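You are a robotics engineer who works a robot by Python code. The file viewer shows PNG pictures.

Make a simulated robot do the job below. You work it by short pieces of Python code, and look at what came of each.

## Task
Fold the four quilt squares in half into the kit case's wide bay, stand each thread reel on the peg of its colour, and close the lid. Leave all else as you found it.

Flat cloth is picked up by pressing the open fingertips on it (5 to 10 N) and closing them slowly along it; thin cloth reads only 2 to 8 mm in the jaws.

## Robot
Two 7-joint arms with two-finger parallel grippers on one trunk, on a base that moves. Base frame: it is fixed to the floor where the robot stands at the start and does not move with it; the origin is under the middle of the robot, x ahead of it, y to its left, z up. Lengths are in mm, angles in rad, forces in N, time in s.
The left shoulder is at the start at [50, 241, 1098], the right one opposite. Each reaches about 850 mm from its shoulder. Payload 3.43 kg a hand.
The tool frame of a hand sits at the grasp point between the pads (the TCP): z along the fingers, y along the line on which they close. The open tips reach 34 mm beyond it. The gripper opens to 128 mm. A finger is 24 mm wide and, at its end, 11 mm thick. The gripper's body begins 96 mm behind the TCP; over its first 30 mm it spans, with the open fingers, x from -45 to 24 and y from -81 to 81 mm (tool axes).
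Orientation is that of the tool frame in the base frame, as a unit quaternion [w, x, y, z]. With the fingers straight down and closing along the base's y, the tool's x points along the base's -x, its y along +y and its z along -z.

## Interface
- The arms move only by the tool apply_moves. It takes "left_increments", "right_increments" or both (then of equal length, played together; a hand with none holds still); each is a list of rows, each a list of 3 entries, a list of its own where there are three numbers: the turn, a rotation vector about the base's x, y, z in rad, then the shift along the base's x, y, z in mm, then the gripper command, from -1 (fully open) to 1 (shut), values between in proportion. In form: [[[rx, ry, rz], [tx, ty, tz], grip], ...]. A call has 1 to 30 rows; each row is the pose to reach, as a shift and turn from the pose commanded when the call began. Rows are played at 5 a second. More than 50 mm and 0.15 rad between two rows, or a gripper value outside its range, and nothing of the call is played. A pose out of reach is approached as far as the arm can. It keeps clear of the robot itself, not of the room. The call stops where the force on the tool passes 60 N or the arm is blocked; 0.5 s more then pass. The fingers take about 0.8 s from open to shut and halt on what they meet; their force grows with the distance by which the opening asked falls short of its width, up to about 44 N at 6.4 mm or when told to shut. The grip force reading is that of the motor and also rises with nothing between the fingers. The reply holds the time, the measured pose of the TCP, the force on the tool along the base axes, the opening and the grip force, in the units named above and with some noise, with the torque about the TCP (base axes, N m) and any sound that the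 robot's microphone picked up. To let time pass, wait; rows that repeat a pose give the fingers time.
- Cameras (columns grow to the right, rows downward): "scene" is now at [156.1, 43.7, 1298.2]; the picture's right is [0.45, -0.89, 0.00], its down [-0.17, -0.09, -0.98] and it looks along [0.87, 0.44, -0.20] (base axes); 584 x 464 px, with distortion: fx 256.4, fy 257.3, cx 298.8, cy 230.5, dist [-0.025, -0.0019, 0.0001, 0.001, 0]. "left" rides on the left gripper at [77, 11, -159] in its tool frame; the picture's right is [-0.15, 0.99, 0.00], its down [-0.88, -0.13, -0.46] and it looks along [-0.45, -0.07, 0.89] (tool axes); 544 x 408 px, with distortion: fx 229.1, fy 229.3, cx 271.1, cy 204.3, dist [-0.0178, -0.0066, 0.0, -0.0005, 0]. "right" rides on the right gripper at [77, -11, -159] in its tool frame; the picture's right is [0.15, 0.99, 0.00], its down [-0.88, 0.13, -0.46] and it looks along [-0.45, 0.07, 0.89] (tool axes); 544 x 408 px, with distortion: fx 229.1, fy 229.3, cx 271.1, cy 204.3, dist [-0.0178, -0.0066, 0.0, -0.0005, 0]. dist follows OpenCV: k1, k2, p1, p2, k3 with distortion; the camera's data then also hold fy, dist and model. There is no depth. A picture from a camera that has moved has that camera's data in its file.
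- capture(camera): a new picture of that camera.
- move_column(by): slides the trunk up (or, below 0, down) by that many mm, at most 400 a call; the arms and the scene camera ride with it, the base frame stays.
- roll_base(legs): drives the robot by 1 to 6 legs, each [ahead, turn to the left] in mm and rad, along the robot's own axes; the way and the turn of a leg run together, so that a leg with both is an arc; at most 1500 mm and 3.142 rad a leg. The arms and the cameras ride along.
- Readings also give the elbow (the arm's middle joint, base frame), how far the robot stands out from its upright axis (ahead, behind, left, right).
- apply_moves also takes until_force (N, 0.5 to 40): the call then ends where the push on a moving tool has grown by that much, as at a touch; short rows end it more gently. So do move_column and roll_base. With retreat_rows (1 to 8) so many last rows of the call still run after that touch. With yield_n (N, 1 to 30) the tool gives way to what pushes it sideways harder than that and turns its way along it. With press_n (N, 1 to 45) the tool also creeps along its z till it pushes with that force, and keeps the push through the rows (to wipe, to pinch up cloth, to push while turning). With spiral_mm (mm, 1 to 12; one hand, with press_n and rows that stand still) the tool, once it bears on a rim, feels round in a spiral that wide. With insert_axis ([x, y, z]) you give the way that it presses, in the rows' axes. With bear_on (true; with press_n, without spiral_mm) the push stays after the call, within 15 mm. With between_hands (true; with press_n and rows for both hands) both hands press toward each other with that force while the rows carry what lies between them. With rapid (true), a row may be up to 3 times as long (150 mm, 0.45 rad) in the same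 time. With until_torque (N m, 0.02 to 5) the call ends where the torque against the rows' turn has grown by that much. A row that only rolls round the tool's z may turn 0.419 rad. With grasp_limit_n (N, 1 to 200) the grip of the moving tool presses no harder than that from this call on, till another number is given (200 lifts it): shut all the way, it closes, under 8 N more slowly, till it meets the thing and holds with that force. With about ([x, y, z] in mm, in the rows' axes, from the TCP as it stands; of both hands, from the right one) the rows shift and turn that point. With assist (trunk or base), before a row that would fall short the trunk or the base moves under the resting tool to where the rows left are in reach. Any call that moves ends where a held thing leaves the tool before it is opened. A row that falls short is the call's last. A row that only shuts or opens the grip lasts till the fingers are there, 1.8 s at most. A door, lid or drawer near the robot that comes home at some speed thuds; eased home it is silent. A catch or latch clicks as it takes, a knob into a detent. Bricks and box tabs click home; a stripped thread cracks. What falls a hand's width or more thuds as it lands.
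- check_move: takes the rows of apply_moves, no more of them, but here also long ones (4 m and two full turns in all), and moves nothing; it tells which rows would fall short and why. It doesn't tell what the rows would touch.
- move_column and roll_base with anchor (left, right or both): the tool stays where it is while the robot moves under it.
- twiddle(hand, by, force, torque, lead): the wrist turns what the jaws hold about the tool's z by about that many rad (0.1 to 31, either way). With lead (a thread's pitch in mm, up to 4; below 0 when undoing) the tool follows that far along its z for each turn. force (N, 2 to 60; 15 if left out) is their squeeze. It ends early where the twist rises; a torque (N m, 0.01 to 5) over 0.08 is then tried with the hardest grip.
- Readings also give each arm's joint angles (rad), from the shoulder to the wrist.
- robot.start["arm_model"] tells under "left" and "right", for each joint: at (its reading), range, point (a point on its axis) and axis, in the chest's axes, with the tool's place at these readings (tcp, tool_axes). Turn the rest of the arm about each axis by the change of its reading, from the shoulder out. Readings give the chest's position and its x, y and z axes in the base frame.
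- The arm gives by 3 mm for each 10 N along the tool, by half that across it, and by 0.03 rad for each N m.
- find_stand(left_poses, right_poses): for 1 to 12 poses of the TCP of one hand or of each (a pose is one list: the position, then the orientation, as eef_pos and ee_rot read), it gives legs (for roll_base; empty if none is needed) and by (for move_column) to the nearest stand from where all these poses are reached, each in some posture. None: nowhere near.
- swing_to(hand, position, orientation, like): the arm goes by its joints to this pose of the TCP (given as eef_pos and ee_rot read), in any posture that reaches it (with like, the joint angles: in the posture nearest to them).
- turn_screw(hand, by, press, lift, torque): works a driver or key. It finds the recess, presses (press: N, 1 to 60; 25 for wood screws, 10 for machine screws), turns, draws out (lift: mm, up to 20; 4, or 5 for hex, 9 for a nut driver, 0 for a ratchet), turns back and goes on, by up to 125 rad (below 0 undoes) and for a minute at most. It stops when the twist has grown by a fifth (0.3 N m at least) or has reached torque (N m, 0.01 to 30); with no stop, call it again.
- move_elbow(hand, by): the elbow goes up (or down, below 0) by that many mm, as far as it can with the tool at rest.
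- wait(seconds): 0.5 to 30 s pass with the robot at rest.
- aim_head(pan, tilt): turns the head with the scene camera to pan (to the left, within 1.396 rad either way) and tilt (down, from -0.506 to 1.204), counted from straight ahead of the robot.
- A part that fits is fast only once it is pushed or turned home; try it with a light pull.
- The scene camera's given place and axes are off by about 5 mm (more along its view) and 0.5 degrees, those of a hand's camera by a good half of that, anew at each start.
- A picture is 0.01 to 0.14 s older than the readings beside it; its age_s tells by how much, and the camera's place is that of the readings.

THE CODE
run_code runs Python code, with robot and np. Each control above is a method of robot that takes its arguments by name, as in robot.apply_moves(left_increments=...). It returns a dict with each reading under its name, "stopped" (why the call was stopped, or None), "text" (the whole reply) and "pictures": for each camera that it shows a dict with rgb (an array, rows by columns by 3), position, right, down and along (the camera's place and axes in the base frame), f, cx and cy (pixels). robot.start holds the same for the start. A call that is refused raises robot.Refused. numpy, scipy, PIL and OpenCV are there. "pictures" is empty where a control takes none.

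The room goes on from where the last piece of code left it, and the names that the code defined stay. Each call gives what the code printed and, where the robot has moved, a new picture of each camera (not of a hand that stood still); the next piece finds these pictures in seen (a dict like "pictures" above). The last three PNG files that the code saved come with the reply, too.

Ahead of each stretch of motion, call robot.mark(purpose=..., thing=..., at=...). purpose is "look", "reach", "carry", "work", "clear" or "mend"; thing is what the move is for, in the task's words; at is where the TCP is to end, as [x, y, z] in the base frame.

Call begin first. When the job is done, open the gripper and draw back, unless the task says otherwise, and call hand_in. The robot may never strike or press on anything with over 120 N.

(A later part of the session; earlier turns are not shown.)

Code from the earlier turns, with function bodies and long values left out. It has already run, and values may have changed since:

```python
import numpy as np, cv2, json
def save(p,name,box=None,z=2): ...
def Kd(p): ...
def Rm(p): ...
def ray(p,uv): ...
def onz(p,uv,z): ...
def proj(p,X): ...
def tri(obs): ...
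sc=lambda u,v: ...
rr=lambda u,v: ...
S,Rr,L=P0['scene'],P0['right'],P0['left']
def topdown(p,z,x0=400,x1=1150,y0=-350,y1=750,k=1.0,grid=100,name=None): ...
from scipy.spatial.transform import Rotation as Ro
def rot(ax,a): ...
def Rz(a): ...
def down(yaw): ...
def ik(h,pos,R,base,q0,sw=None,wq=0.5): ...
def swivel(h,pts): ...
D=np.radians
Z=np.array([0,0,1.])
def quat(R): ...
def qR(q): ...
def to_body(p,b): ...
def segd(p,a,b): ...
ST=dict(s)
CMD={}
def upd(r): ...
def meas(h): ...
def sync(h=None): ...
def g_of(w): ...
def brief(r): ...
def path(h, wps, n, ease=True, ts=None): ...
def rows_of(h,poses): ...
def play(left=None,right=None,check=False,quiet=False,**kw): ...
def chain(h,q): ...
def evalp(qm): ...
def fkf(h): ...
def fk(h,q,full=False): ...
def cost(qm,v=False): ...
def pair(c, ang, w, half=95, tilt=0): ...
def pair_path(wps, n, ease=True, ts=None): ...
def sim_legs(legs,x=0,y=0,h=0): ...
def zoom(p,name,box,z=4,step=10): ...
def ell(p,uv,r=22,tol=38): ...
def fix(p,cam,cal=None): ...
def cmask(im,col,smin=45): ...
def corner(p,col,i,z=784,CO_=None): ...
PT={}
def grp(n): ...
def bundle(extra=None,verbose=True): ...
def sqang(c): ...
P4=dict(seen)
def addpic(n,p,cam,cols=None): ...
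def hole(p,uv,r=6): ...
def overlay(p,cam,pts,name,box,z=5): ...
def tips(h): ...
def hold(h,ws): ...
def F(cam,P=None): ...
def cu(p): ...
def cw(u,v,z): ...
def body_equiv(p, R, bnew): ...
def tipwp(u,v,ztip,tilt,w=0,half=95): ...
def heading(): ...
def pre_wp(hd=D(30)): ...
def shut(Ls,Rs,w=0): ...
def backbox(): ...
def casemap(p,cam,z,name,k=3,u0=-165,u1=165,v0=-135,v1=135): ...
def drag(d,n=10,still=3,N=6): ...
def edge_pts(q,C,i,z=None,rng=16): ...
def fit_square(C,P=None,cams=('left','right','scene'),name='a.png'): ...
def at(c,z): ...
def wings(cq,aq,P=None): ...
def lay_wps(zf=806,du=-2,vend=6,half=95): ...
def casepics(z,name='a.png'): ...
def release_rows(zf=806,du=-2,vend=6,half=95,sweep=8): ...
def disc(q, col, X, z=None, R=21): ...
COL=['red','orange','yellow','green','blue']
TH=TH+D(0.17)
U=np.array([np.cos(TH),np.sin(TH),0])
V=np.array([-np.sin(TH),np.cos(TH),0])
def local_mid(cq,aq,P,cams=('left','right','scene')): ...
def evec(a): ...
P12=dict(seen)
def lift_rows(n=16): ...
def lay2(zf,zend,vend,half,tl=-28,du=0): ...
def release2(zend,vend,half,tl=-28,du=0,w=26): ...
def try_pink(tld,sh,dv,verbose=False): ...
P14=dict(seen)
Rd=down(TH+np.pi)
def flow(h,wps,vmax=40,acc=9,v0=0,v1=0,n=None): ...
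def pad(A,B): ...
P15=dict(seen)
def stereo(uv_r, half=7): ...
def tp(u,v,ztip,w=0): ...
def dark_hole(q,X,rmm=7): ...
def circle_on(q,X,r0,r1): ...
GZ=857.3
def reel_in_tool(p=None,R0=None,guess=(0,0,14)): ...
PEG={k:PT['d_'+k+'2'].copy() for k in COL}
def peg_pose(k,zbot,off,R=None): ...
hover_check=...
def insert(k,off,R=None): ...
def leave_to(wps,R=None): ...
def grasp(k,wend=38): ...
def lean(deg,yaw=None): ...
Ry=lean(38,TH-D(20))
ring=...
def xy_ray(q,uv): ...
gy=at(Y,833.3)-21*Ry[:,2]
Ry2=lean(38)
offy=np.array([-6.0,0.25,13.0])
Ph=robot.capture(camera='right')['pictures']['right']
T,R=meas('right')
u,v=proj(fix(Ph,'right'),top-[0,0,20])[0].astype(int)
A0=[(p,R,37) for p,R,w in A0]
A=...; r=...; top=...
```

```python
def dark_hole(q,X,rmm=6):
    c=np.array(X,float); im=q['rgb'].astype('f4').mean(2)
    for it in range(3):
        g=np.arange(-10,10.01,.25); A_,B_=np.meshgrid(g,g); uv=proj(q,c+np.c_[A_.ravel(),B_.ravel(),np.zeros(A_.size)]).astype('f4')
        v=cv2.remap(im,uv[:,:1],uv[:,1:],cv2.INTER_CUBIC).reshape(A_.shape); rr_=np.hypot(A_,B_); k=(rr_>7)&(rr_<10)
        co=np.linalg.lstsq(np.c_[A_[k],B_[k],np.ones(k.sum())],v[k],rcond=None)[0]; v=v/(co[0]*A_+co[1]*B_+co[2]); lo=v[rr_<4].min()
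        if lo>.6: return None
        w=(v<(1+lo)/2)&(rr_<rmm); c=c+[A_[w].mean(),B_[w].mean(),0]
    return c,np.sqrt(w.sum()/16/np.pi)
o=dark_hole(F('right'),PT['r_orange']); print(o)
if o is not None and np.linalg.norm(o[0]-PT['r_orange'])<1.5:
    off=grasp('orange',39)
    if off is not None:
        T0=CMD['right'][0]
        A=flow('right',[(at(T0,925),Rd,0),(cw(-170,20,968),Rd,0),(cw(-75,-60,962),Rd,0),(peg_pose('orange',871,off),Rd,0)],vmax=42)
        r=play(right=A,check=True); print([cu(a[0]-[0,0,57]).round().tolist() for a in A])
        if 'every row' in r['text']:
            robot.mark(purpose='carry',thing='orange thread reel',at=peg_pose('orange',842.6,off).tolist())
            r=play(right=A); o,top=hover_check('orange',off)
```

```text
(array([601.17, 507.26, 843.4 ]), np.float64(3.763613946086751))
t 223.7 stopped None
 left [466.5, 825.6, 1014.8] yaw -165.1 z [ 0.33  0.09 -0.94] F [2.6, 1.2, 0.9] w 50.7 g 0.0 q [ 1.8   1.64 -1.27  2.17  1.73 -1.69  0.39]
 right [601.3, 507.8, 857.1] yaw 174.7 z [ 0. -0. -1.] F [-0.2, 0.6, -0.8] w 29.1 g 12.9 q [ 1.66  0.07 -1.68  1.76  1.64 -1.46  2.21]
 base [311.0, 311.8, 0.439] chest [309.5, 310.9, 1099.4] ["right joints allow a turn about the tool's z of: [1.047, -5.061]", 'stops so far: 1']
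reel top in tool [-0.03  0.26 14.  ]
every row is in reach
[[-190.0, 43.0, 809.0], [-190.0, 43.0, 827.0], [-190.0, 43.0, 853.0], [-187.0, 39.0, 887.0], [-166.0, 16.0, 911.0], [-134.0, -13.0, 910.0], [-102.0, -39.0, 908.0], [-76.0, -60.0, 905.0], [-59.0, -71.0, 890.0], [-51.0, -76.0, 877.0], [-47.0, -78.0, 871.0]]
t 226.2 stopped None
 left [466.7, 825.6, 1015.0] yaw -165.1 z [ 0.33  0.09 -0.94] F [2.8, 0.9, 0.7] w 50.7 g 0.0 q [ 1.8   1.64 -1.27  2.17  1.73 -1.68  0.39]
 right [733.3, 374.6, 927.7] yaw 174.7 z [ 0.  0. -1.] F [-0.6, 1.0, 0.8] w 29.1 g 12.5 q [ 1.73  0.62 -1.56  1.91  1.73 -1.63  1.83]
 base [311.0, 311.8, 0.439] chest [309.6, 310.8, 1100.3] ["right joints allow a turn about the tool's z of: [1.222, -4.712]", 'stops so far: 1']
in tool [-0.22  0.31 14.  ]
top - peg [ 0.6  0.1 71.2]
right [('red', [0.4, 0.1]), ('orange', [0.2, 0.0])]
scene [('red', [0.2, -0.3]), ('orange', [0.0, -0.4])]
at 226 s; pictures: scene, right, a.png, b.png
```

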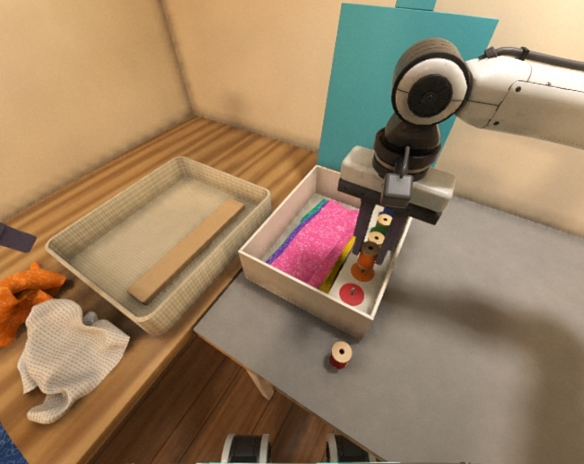

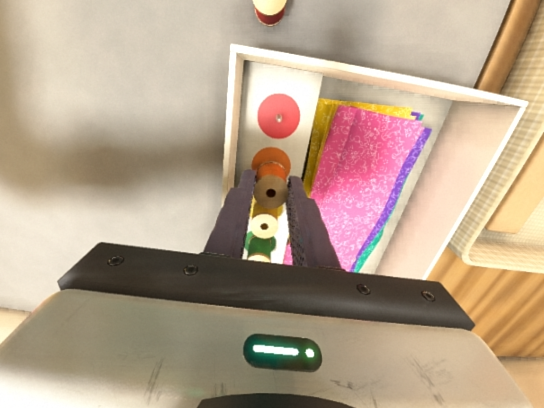

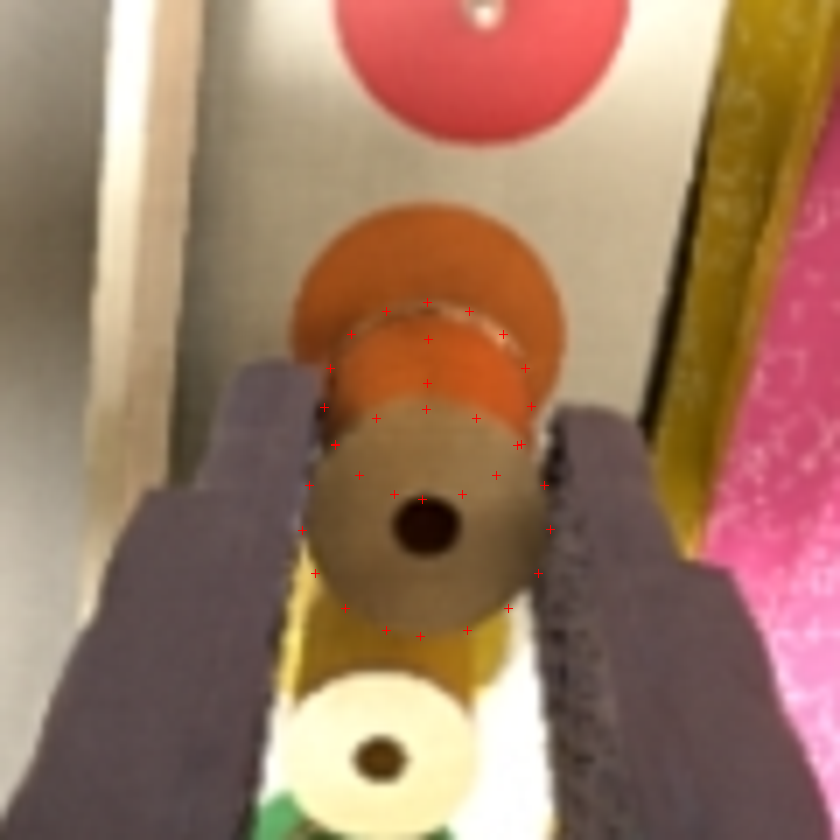

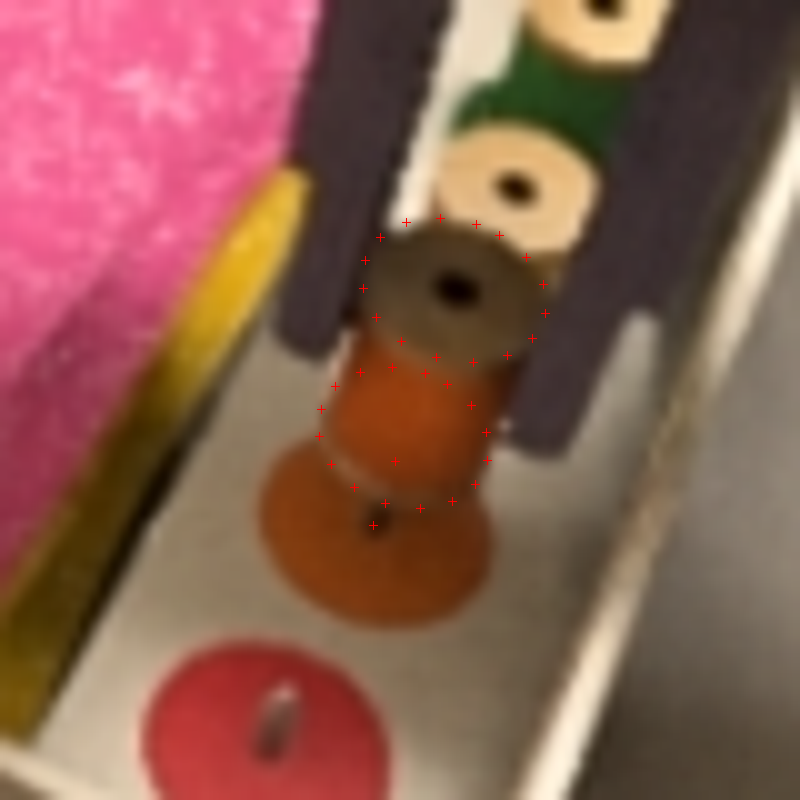

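```python
for k in('orange','red'): PEG[k]=PT['d_'+k+'2'].copy()
off=np.array([-0.15,0.2,14.])
r=insert('orange',off)
if not r['stopped']:
    A0,A=leave_to([(cw(-75,-82,948),Rd,42),(cw(-160,-95,946),Rd,44),(at(PT['r_red'],905),Rd,44)])
    r=play(right=A0+A,check=True); print(len(A),[cu(a[0]+34*a[1][:,2]).round().tolist() for a in A])
    r2=robot.check_move(right_increments=rows_of('right',A+[(at(PT['r_red'],GZ),Rd,40)])); print(r2['text'])
    if 'every row' in r['text'] and 'every row' in r2['text']:
        robot.mark(purpose='clear',thing='orange thread reel',at=(CMD['right'][0]+[0,0,30]).tolist())
        r=play(right=A0,quiet=True)
        robot.mark(purpose='reach',thing='red thread reel',at=at(PT['r_red'],GZ).tolist())
        r=play(right=A)
        q=fix(robot.capture(camera='right')['pictures']['right'],'right'); o=dark_hole(q,PT['r_red']); print(o,PT['r_red'])
        if not r['stopped'] and o is not None and np.linalg.norm(o[0]-PT['r_red'])<1.5:
            off=grasp('red',39)
            if off is not None:
                T0=CMD['right'][0]
                A=flow('right',[(at(T0,925),Rd,0),(cw(-175,-96,966),Rd,0),(cw(-118,-82,964),Rd,0),(peg_pose('red',871,off),Rd,0)],vmax=40)
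                r=play(right=A,check=True); print([cu(a[0]-[0,0,57]).round().tolist() for a in A])
                if 'every row' in r['text']:
                    robot.mark(purpose='carry',thing='red thread reel',at=peg_pose('red',842.6,off).tolist())
                    r=play(right=A); o,top=hover_check('red',off)
```

```text
t 227.8 stopped None
 left [466.6, 825.7, 1015.0] yaw -165.0 z [ 0.33  0.09 -0.94] F [2.7, 1.0, 0.7] w 50.7 g 0.1 q [ 1.8   1.64 -1.27  2.17  1.73 -1.68  0.39]
 right [732.9, 374.7, 899.1] yaw 174.7 z [ 0. -0. -1.] F [-0.7, 1.0, 0.3] w 29.1 g 13.1 q [ 1.68  0.62 -1.59  1.93  1.67 -1.58  1.83]
 base [311.0, 311.8, 0.439] chest [309.5, 310.8, 1100.3] ["right joints allow a turn about the tool's z of: [1.222, -4.712]", 'stops so far: 1']
reel bottom z 842.1003460591651
every row is in reach
9 [[-47.0, -78.0, 873.0], [-47.0, -78.0, 891.0], [-62.0, -80.0, 910.0], [-96.0, -85.0, 914.0], [-135.0, -91.0, 913.0], [-168.0, -96.0, 909.0], [-185.0, -99.0, 891.0], [-193.0, -100.0, 877.0], [-196.0, -101.0, 871.0]]
every row is in reach
t 230.8 stopped None
 left [466.6, 825.7, 1015.0] yaw -165.1 z [ 0.33  0.09 -0.94] F [2.6, 1.0, 0.6] w 50.7 g 0.0 q [ 1.8   1.64 -1.27  2.17  1.73 -1.68  0.39]
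 right [581.9, 365.2, 904.9] yaw 174.8 z [ 0.  0. -1.] F [0.1, -0.4, -0.3] w 43.2 g 0.0 q [ 1.75  0.46 -1.56  2.31  1.74 -1.53  2.38]
 base [311.0, 311.7, 0.439] chest [309.5, 310.9, 1100.3] ["right joints allow a turn about the tool's z of: [0.698, -5.411]", 'stops so far: 1']
(array([582.57, 364.97, 843.25]), np.float64(3.755676614342511)) [582.48 364.71 843.25]
t 233.7 stopped None
 left [466.6, 825.7, 1015.0] yaw -165.1 z [ 0.33  0.09 -0.94] F [2.7, 1.0, 0.7] w 50.7 g 0.1 q [ 1.8   1.64 -1.27  2.17  1.73 -1.68  0.39]
 right [582.3, 364.7, 857.4] yaw 174.8 z [ 0.  0. -1.] F [0.2, 0.3, 0.8] w 29.1 g 12.3 q [ 1.65  0.45 -1.67  2.32  1.58 -1.48  2.39]
 base [311.0, 311.8, 0.439] chest [309.5, 310.9, 1100.3] ["right joints allow a turn about the tool's z of: [0.524, -5.236]", 'stops so far: 1']
reel top in tool [-0.36  0.33 14.  ]
every row is in reach
[[-196.0, -101.0, 808.0], [-196.0, -101.0, 823.0], [-196.0, -101.0, 846.0], [-196.0, -100.0, 875.0], [-180.0, -97.0, 907.0], [-146.0, -89.0, 908.0], [-118.0, -82.0, 907.0], [-106.0, -79.0, 890.0], [-102.0, -78.0, 877.0], [-101.0, -78.0, 871.0]]
t 236.0 stopped None
 left [466.6, 825.7, 1015.0] yaw -165.1 z [ 0.33  0.09 -0.94] F [1.7, 0.3, 0.6] w 50.7 g 0.1 q [ 1.8   1.64 -1.27  2.17  1.73 -1.68  0.39]
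 right [680.2, 379.5, 928.1] yaw 174.8 z [ 0.  0. -1.] F [-0.2, -0.1, -0.2] w 29.1 g 12.0 q [ 1.74  0.57 -1.53  2.04  1.75 -1.62  2.01]
 base [311.0, 311.8, 0.439] chest [309.6, 310.8, 1100.0] ["right joints allow a turn about the tool's z of: [1.047, -4.887]", 'stops so far: 1']
in tool [-0.32  0.14 14.  ]
top - peg [ 0.2  0.4 71.6]
right [('red', [-0.2, 0.0])]
scene [('red', [-0.3, 0.1])]
at 236 s; pictures: scene, right, a.png, b.png
```

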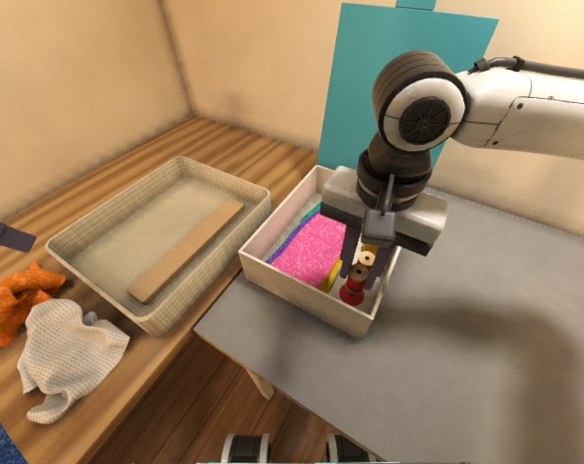

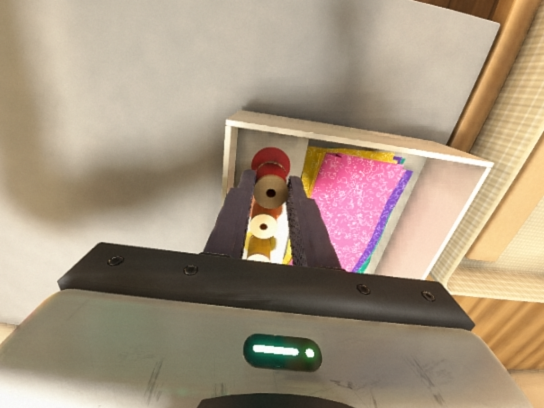

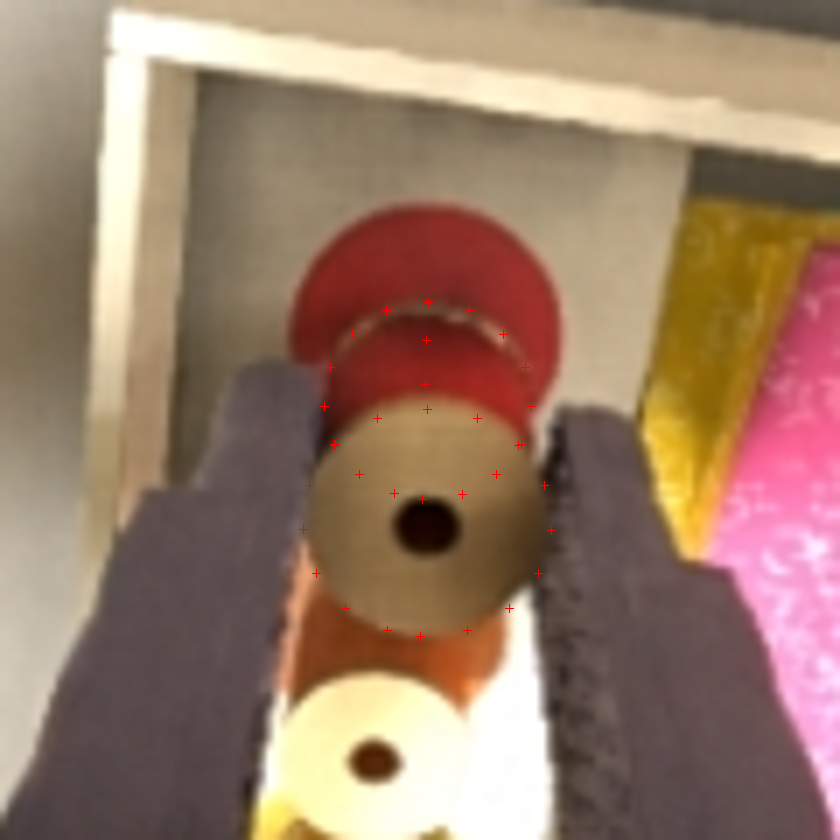

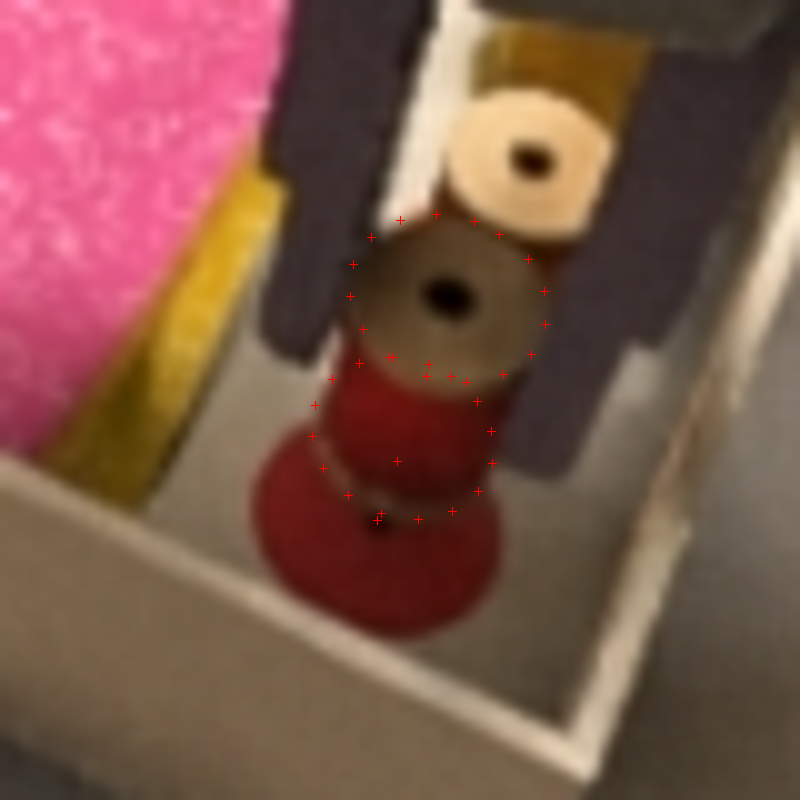

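```python
r=insert('red',np.array([-0.33,0.2,14.]))
Sf=fix(S,'scene'); s14=F('scene',P14); s12=F('scene',P12); s15=F('scene',P15)
z1=zoom(P14['scene'],'a.png',(0,0,120,70),9); z2=zoom(S,'b.png',(270,195,350,235),12); z3=zoom(P15['scene'],'c.png',(300,0,510,210),5)
```

```text
t 237.7 stopped None
 left [466.5, 825.7, 1015.1] yaw -165.1 z [ 0.33  0.09 -0.94] F [1.7, 0.1, 0.5] w 50.7 g 0.1 q [ 1.8   1.64 -1.27  2.17  1.73 -1.68  0.39]
 right [680.0, 379.6, 899.4] yaw 174.8 z [ 0.  0. -1.] F [-0.1, 0.4, 1.4] w 29.1 g 11.9 q [ 1.7   0.57 -1.59  2.06  1.69 -1.57  2.02]
 base [311.0, 311.8, 0.439] chest [309.4, 310.8, 1100.3] ["right joints allow a turn about the tool's z of: [1.047, -4.887]", 'stops so far: 1']
reel bottom z 842.4011032091101
at 238 s; pictures: scene, right, a.png, b.png, c.png
```

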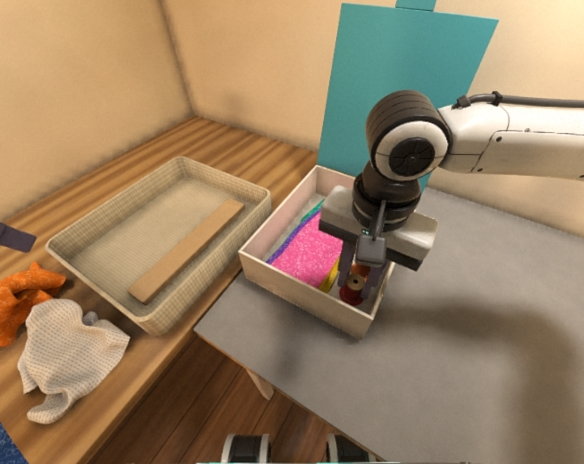

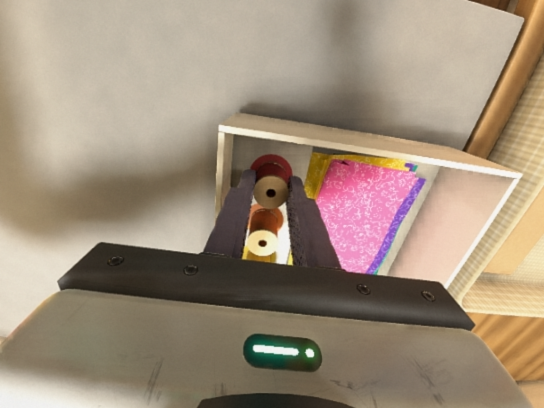

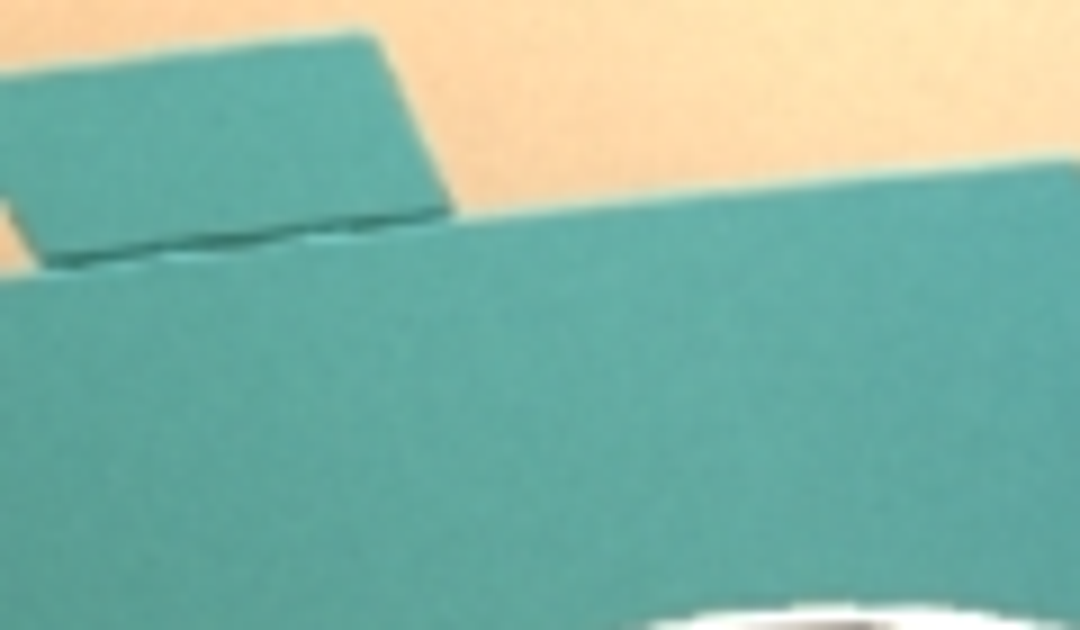

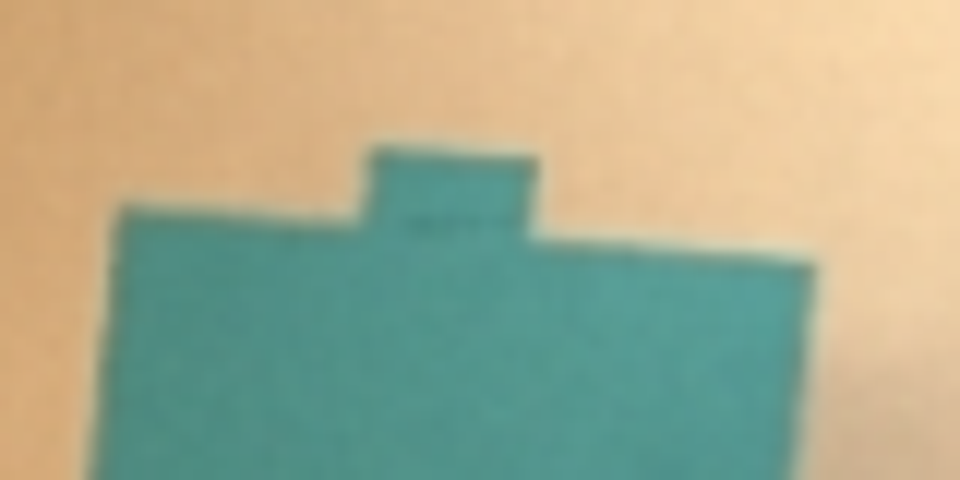

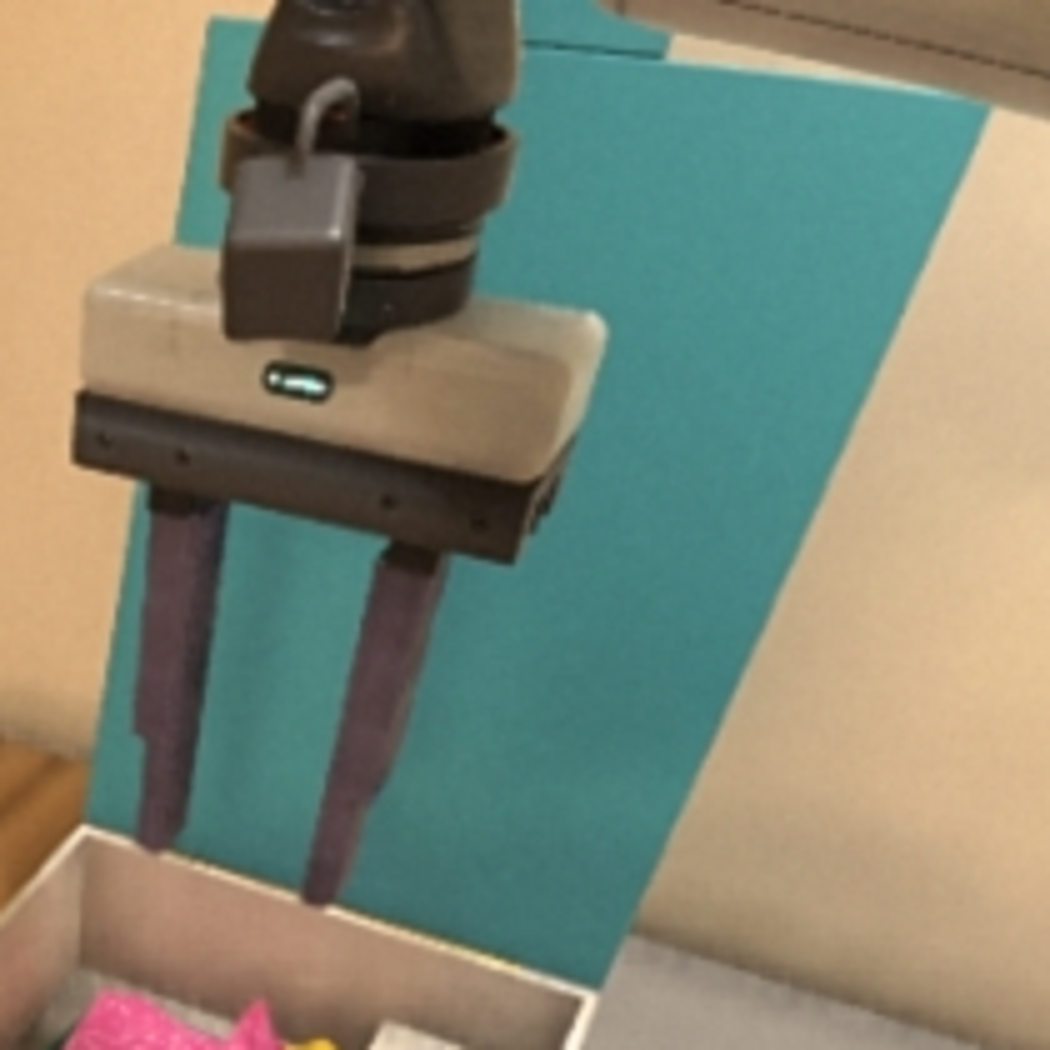

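```python
s4=fix(P4['scene'],'scene')
def shifted(q):  # a picture from before the case moved, as if taken after
    q=dict(q); q['position']=q['position']-5.0*V; return q
Sfs=shifted(Sf)
for n,ob in dict(top_l=[(Sfs,z2(120,208)),(s15,z3(211,18)),(shifted(s4),(190.5,3))],top_r=[(Sfs,z2(817,262)),(s15,z3(992,107)),(s14,z1(1075,162))],
                 tab_tr=[(Sfs,z2(539,157)),(s14,z1(374,31))],tab_br=[(Sfs,z2(528,238)),(s14,z1(455,213)),(s15,z3(666,57))],tab_bl=[(Sfs,z2(361,226)),(s14,z1(45,264))]).items():
    X,e_=tri(ob); c=cu(X); print(n,c,'r %.1f ang %.1f'%(np.hypot(c[0]-150,c[2]-890),np.degrees(np.arctan2(c[2]-890,150-c[0]))),e_)
HU,HZ=150.,890.
def lidpose(ang,rad=316,vt=-4,nrm=0,cam=1,w=10,dip=0):
    a=D(ang); er=-U*np.cos(a)+Z*np.sin(a); en=U*np.sin(a)+Z*np.cos(a)
    z=V*np.cos(D(dip))-en*np.sin(D(dip)); x=cam*er; R=np.stack([x,np.cross(z,x),z],1)
    return (cw(HU,vt,HZ)+rad*er+nrm*en-34*z,R,w)
for cam in(1,-1):
    seq=[(CMD['right'][0]+[0,0,40],Rd,40),(cw(0,-150,1050),rot(-U,D(-45))@Rd,40),lidpose(50,330,-150,cam=cam),lidpose(100,316,-70,cam=cam)]+[lidpose(a,cam=cam) for a in range(100,-1,-10)]+[lidpose(0,316,-60,cam=cam)]
    try: r=robot.check_move(right_increments=rows_of('right',seq)); print(cam,r['text'])
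    except robot.Refused as ex: print(cam,ex)
```

```text
top_l [ 214.3  121.4 1183.5] r 300.5 ang 102.4 [[0.3, 0.1], [0.4, 0.0], [-1.1, -0.2]]
top_r [ 212.4 -122.5 1183.3] r 299.9 ang 102.0 [[-0.1, 0.2], [0.1, -0.9], [0.7, 0.2]]
tab_tr [ 217.4  -30.5 1208. ] r 325.1 ang 102.0 [[0.0, 0.1], [-0.3, -0.3]]
tab_br [ 210.5  -30.9 1185.1] r 301.2 ang 101.6 [[0.1, -0.1], [-0.2, 0.2], [0.1, 0.1]]
tab_bl [ 204.7   24.5 1185.8] r 300.8 ang 100.5 [[-0.0, -0.1], [0.3, 0.3]]
1 right hand would fall short: row 12, 13, 14, 15 (row 12: joint 4 at its end (1 is at the shoulder); short by 56.0 mm and 0.192 rad; another posture of the arm reaches the last pose; with assist the robot looks for a place from which the rows are in reach)
-1 right hand would fall short: row 3, 4, 5, 6, 7, 12, 13, 14, 15 (row 3: joint 4 at its end (1 is at the shoulder); short by 62.0 mm and 1.274 rad; another posture of the arm reaches the last pose; with assist the robot looks for a place from which the rows are in reach)
at 238 s; pictures: scene
```

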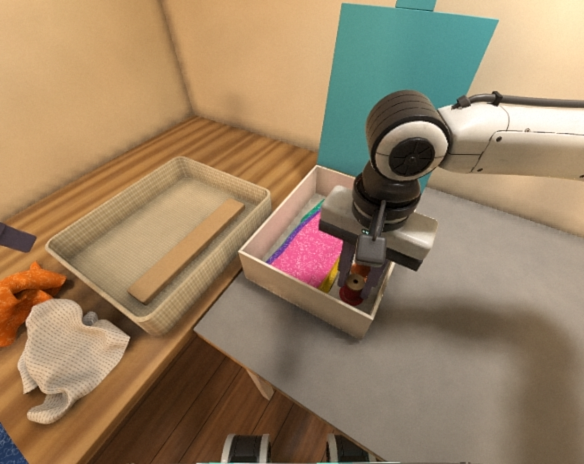

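```python
qq=np.array(ST['right_joint angles']); qq[3]=2.513; pts=fk('right',qq,True)[2]; print('min shoulder-wrist',np.linalg.norm(pts[5]-pts[1]),ST['trunk travel left (down, up)'])
sh=np.array(ST['chest position'])+Rz(heading())@[50,-241,0]
for dz in(0,90,125):
    print(dz,[round(float(np.linalg.norm(lidpose(a)[0]-236*lidpose(a)[1][:,2]-sh-[0,0,dz]))) for a in(102,80,60,50,40,30,20,10,0)])
for dz in(90,125):
    seq=[(cw(-40,-120,1090+dz*.5),rot(-U,D(-30))@Rd,40),lidpose(70,300,-120),lidpose(102,316,-70)]+[lidpose(a) for a in (102,90,80,70,60,50,45,40,35,30,20,10,0)]+[lidpose(0,316,-60)]
    seq=[(p-[0,0,dz],R,w) for p,R,w in seq]
    r=robot.check_move(right_increments=rows_of('right',seq)); print(dz,r['text'])
```

```text
min shoulder-wrist 226.9005213633826 [-271.0, 130.0]
0 [532, 417, 311, 264, 225, 203, 204, 226, 264]
90 [523, 405, 306, 268, 245, 243, 261, 295, 340]
125 [523, 405, 311, 278, 261, 265, 287, 325, 371]
90 every row is in reach
125 every row is in reach
at 238 s; pictures: scene
```

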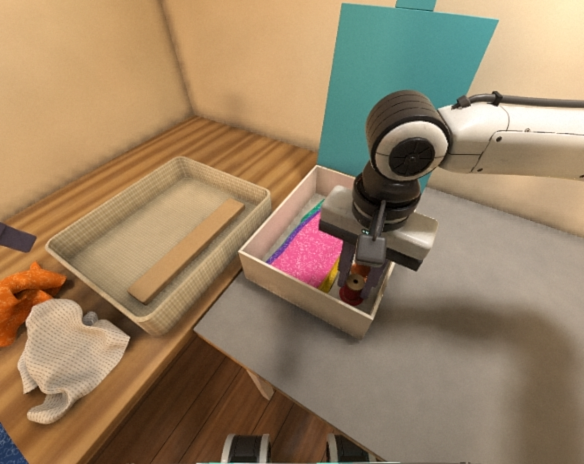

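```python
A0,A=leave_to([(cw(-60,-75,1030),Rd,38)])
robot.mark(purpose='clear',thing='red thread reel',at=A[-1][0].tolist())
r=play(right=A0+A)
Pq={c:robot.capture(camera=c)['pictures'][c] for c in('right','scene')}
for cam in Pq:
    q=fix(Pq[cam],cam); print(cam,[(k,None if o is None else (cu(o[0])-cu(PT['d_'+k+'2']))[:2].round(1).tolist()) for k in COL for o in [dark_hole(q,at(PT['d_'+k+'2'],885.3))]])
for hd in(16,13,10):
    seq=[(cw(20,-170,1100),rot(-U,D(-35))@lean(15),38),lidpose(85,300,-110),lidpose(102,316,-70)]+[lidpose(a) for a in (102,90,80,70,60,50,45,40,35,30,25,20,15,10,5,0)]+[lidpose(0,316,-60)]
    seq=[(*body_equiv(p,R,D(hd)),w) for p,R,w in seq]
    r=robot.check_move(right_increments=rows_of('right',seq)); print(hd,r['text'])
```

```text
t 240.5 stopped None
 left [466.6, 825.7, 1015.0] yaw -165.1 z [ 0.33  0.09 -0.94] F [1.7, 0.1, 0.6] w 50.7 g 0.1 q [ 1.8   1.64 -1.27  2.17  1.73 -1.68  0.39]
 right [720.2, 378.3, 1030.1] yaw 174.8 z [ 0.  0. -1.] F [-0.9, 0.4, 1.0] w 38.2 g 0.0 q [ 1.89  0.56 -1.41  1.81  1.92 -1.81  1.84]
 base [311.0, 311.8, 0.439] chest [309.5, 310.8, 1100.2] ["right joints allow a turn about the tool's z of: [1.222, -4.887]", 'stops so far: 1']
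right [('red', [-0.2, 0.3]), ('orange', [-0.5, 0.0]), ('yellow', [-0.7, 0.6]), ('green', [0.3, 0.6]), ('blue', [0.3, 0.4])]
scene [('red', [-0.3, 0.2]), ('orange', [-0.4, -0.3]), ('yellow', [-0.6, 0.3]), ('green', [0.4, 0.5]), ('blue', [0.5, 0.6])]
16 every row is in reach
13 every row is in reach
10 every row is in reach
at 240 s; pictures: scene, right
```

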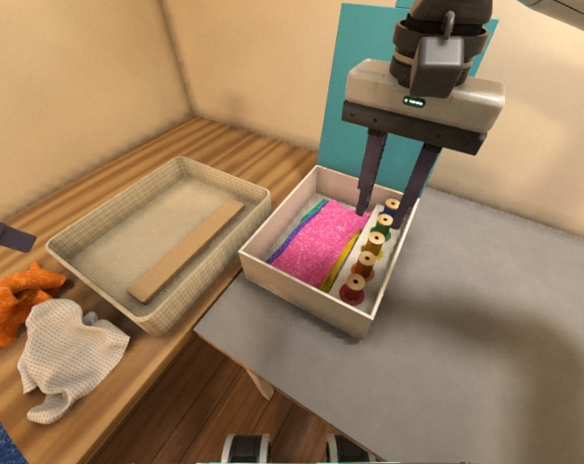

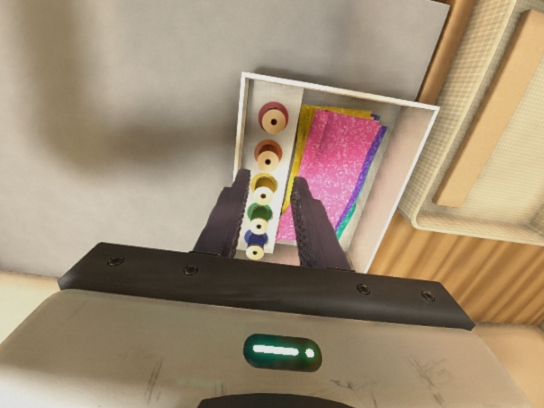

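```python
robot.mark(purpose='reach',thing='lid',at=lidpose(102)[0].tolist())
r=upd(robot.roll_base(legs=[[0,float(D(13)-heading())]])); brief(r); sync('left'); p_,R_=meas('right'); CMD['right']=[p_,R_,38]
Rend=lidpose(102)[1]
def slerp(Ra,Rb,t): return Ro.from_rotvec(Ro.from_matrix(Rb@Ra.T).as_rotvec()*t).as_matrix()@Ra
A=flow('right',[(cw(60,-165,1150),slerp(R_,Rend,.55),36),(lidpose(96,333,-110)[0],slerp(R_,Rend,.93),32),lidpose(102,326,-72,w=30),lidpose(102,317,-50,w=30)],vmax=42)
for p,R,w in A:
    tip=cu(p+34*R[:,2]); print(tip.round(),'r %.0f a %.0f'%(np.hypot(tip[0]-150,tip[2]-890),np.degrees(np.arctan2(tip[2]-890,150-tip[0]))),'body v max %.0f'%max(cu(p+R@[x,y,-96])[1] for x in(-45,24) for y in(-81,81)))
r=play(right=A,check=True)
```

```text
t 241.7 stopped None
 left [572.3, 780.9, 1014.7] yaw -177.3 z [ 0.34  0.02 -0.94] F [0.9, 0.2, 1.3] w 50.7 g 0.0 q [ 1.79  1.64 -1.27  2.17  1.73 -1.68  0.39]
 right [725.0, 289.4, 1030.2] yaw 162.5 z [ 0.  0. -1.] F [0.0, -0.1, 1.2] w 38.2 g 0.0 q [ 1.89  0.56 -1.41  1.81  1.91 -1.81  1.84]
 base [310.0, 309.3, 0.226] chest [309.3, 311.1, 1100.2] ['stops so far: 1']
[ -47. -163.  999.] r 225 a 29 body v max -81
[ -44. -163. 1005.] r 226 a 31 body v max -84
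[ -41. -162. 1014.] r 227 a 33 body v max -90
[ -35. -161. 1025.] r 229 a 36 body v max -98
[ -28. -160. 1039.] r 232 a 40 body v max -109
[ -18. -157. 1053.] r 234 a 44 body v max -120
[  -8. -155. 1067.] r 237 a 48 body v max -131
[   4. -152. 1082.] r 241 a 53 body v max -143
[  16. -148. 1096.] r 245 a 57 body v max -154
[  29. -145. 1110.] r 251 a 61 body v max -166
[  44. -142. 1125.] r 258 a 66 body v max -178
[  59. -138. 1139.] r 265 a 70 body v max -189
[  75. -134. 1155.] r 276 a 74 body v max -199
[  94. -130. 1172.] r 288 a 79 body v max -209
[ 115. -126. 1189.] r 301 a 83 body v max -217
[ 136. -121. 1203.] r 313 a 88 body v max -224
[ 160. -115. 1214.] r 324 a 92 body v max -229
[ 186. -109. 1218.] r 330 a 96 body v max -231
[ 209.  -90. 1215.] r 330 a 100 body v max -219
[ 218.  -70. 1208.] r 325 a 102 body v max -200
[ 216.  -55. 1202.] r 319 a 102 body v max -185
[ 216.  -50. 1200.] r 317 a 102 body v max -180
every row is in reach
at 242 s; pictures: scene, right, left
```

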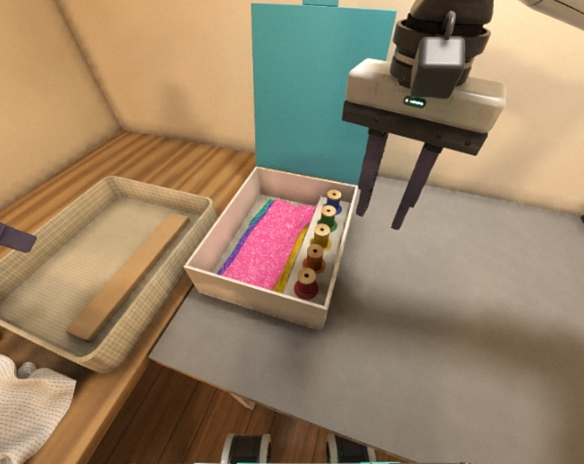

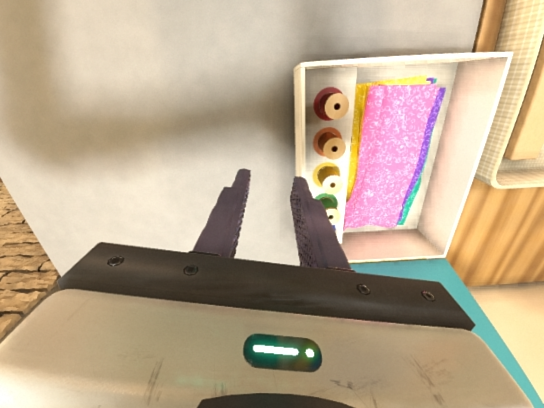

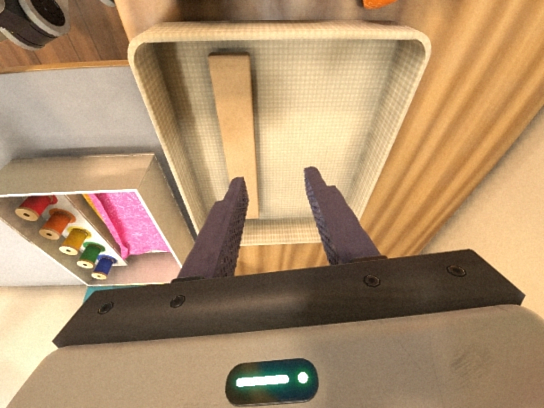

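```python
robot.mark(purpose='reach',thing='lid',at=lidpose(102)[0].tolist())
r=play(right=A)
Ph=robot.capture(camera='right')['pictures']['right']
def lidpt(ang,rad,v,n=0): a=D(ang); return cw(HU,v,HZ)+rad*(-U*np.cos(a)+Z*np.sin(a))+n*(U*np.sin(a)+Z*np.cos(a))
overlay(Ph,'right',np.array([lidpt(102,r_,v) for r_,v in((325,-30),(325,30),(300,-30),(300,30),(300,-122),(300,122),(300,-70))]),'a.png',(200,110,350,260),6)
```

```text
t 246.5 stopped None
 left [572.7, 780.4, 1014.9] yaw -177.3 z [ 0.34  0.02 -0.94] F [0.5, 1.2, 1.9] w 50.7 g 0.0 q [ 1.79  1.64 -1.27  2.17  1.73 -1.68  0.39]
 right [994.9, 344.2, 1199.9] yaw -5.1 z [ 0.09  1.   -0.  ] F [-2.2, -2.6, 0.3] w 29.1 g 0.1 q [ 1.49  0.53 -0.92  0.86  2.44 -1.09  2.23]
 base [310.0, 309.2, 0.224] chest [309.6, 310.8, 1100.5] ["right joints allow a turn about the tool's z of: [0.873, -5.411]", 'stops so far: 1']
at 247 s; pictures: scene, right, a.png
```

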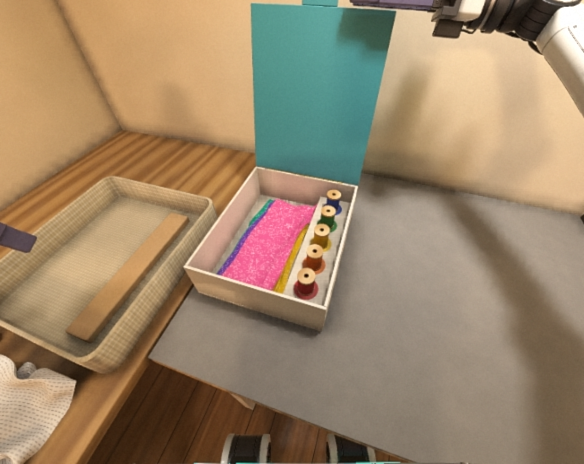

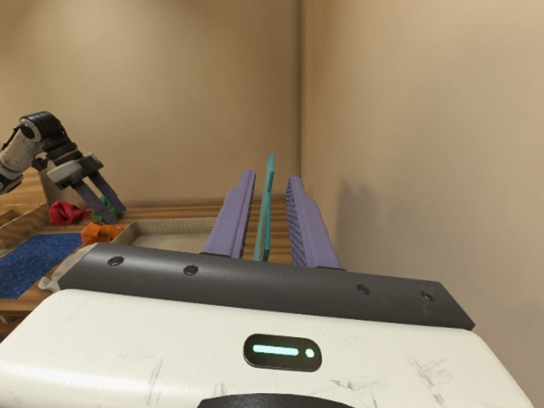

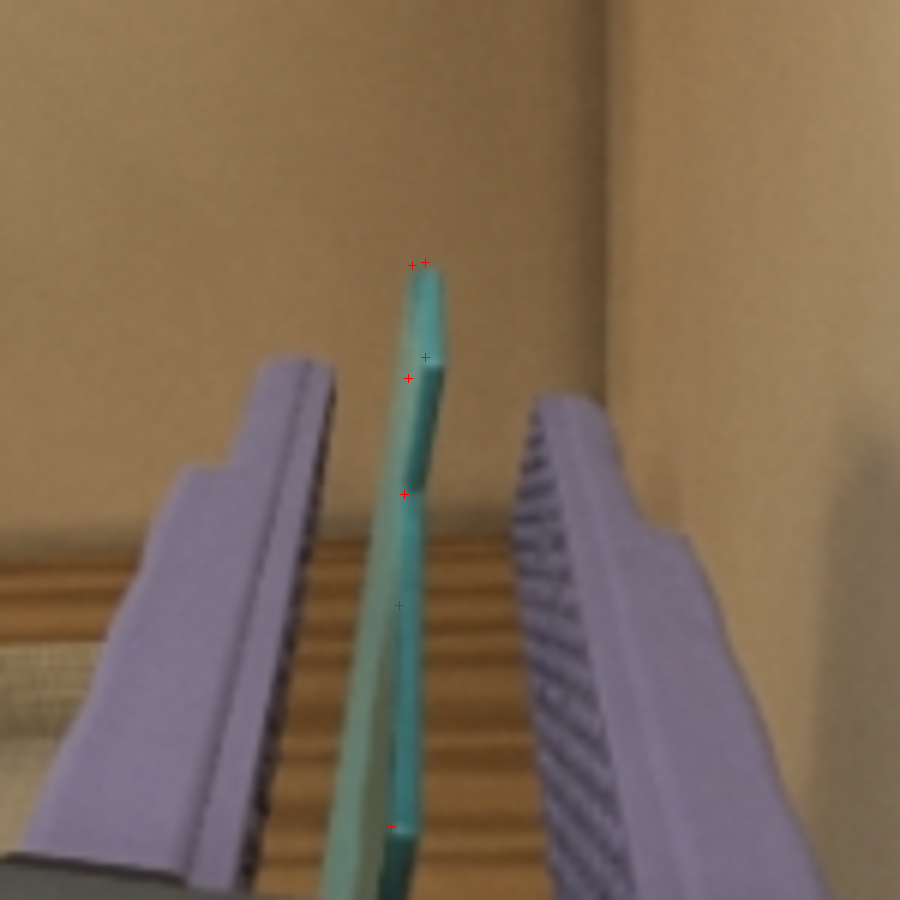

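```python
def lp(a,vt=-5,w=12,rad=316.5): return lidpose(a,rad,vt,2,1,w)
A=[lp(102,vt,w) for vt,w in((-42,28),(-28,24),(-14,18),(-6,12),(-5,12))]
t=np.arange(1,19)/18; angs=102-77*(0.45*t+0.55*(3*t*t-2*t**3))
B=[lp(a) for a in angs]
r=play(right=A+B+[lp(a) for a in(15,8,3,0,-1)],check=True)
if 'every row' in r['text']:
    robot.mark(purpose='reach',thing='lid',at=A[-1][0].tolist())
    r=play(right=A)
    if not r['stopped']:
        robot.mark(purpose='work',thing='lid',at=lp(0)[0].tolist())
        r=play(right=B); print('elbow',r['right_elbow'])
```

```text
every row is in reach
t 247.9 stopped None
 left [572.7, 780.4, 1014.9] yaw -177.3 z [ 0.34  0.02 -0.94] F [0.5, 1.2, 2.0] w 50.7 g 0.0 q [ 1.79  1.64 -1.27  2.17  1.73 -1.68  0.39]
 right [1000.8, 389.0, 1199.1] yaw -4.4 z [ 0.09  1.   -0.  ] F [-2.1, -1.2, 0.6] w 14.3 g 0.0 q [ 1.52  0.41 -0.93  0.76  2.41 -1.07  2.21]
 base [310.0, 309.2, 0.224] chest [309.5, 310.8, 1100.5] ["right joints allow a turn about the tool's z of: [0.873, -5.236]", 'stops so far: 1']
t 251.9 stopped None
 left [572.6, 780.5, 1014.9] yaw -177.3 z [ 0.34  0.02 -0.94] F [0.4, 1.4, 2.3] w 50.7 g 0.1 q [ 1.79  1.64 -1.27  2.17  1.73 -1.68  0.39]
 right [648.0, 420.3, 1025.5] yaw 175.2 z [ 0.08  1.   -0.  ] F [-3.3, -0.6, 0.1] w 11.4 g 0.7 q [ 0.83  0.93 -1.11  2.43  0.72 -0.23  2.45]
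 base [310.0, 309.2, 0.224] chest [309.4, 310.9, 1100.7] ["right joints allow a turn about the tool's z of: [1.571, -6.283]", 'stops so far: 1']
elbow [614.0, -110.0, 972.0]
at 252 s; pictures: scene, right
```

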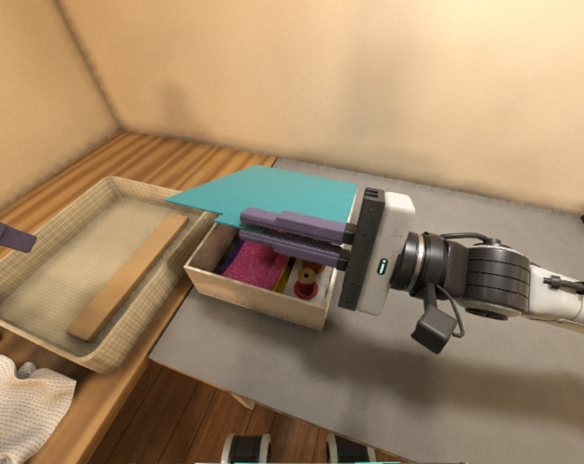

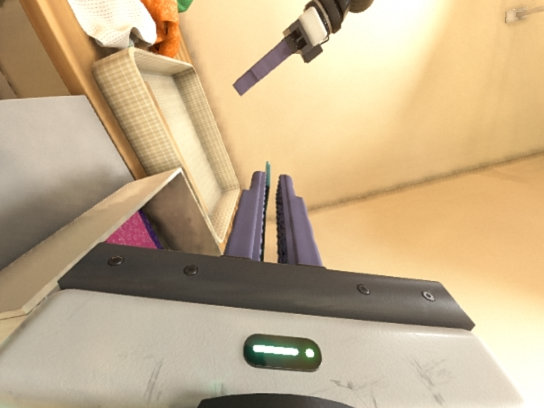

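```python
cpn=np.array(ST['chest position']); bb=(cpn[0],cpn[1],heading(),cpn[2]); q_=np.array(ST['right_joint angles']); sw0=swivel('right',fk('right',q_,True)[2]); print(np.degrees(sw0))
for mode in('free','fixed'):
    q=q_.copy()
    for a in(20,15,10,5,0,-1):
        q,e,pts,w=ik('right',lp(a)[0],lp(a)[1],bb,q,sw0 if mode=='fixed' else None)
    print(mode,q,pts[3].round(),pts[5].round(),round(np.degrees(w)))
Pz=dict(seen)
pts=np.array([cw(u,v,z) for u,v,z in((-149.5,122.4,890),(-149.5,-122.4,890),(150,-122.4,890),(-149.5,-122.4,801))])
overlay(Pz['scene'],'scene',pts,'a.png',(160,150,420,340),4)
T,R=meas('right'); overlay(Pz['right'],'right',np.array([lidpt(25-.75,r_,v) for r_,v in((323,-30),(323,30),(300,-30),(300,30))]),'b.png',(220,130,330,270),7)
```

```text
109.24207302451556
free [ 0.43  0.86 -1.21  2.24  0.21  0.02  2.03] [ 555. -109.  907.] [597. 188. 887.] 115
fixed [ 0.57  0.88 -1.36  2.24  1.42  0.1   0.87] [ 576. -109.  925.] [597. 188. 887.] 109
at 252 s; pictures: a.png, b.png
```

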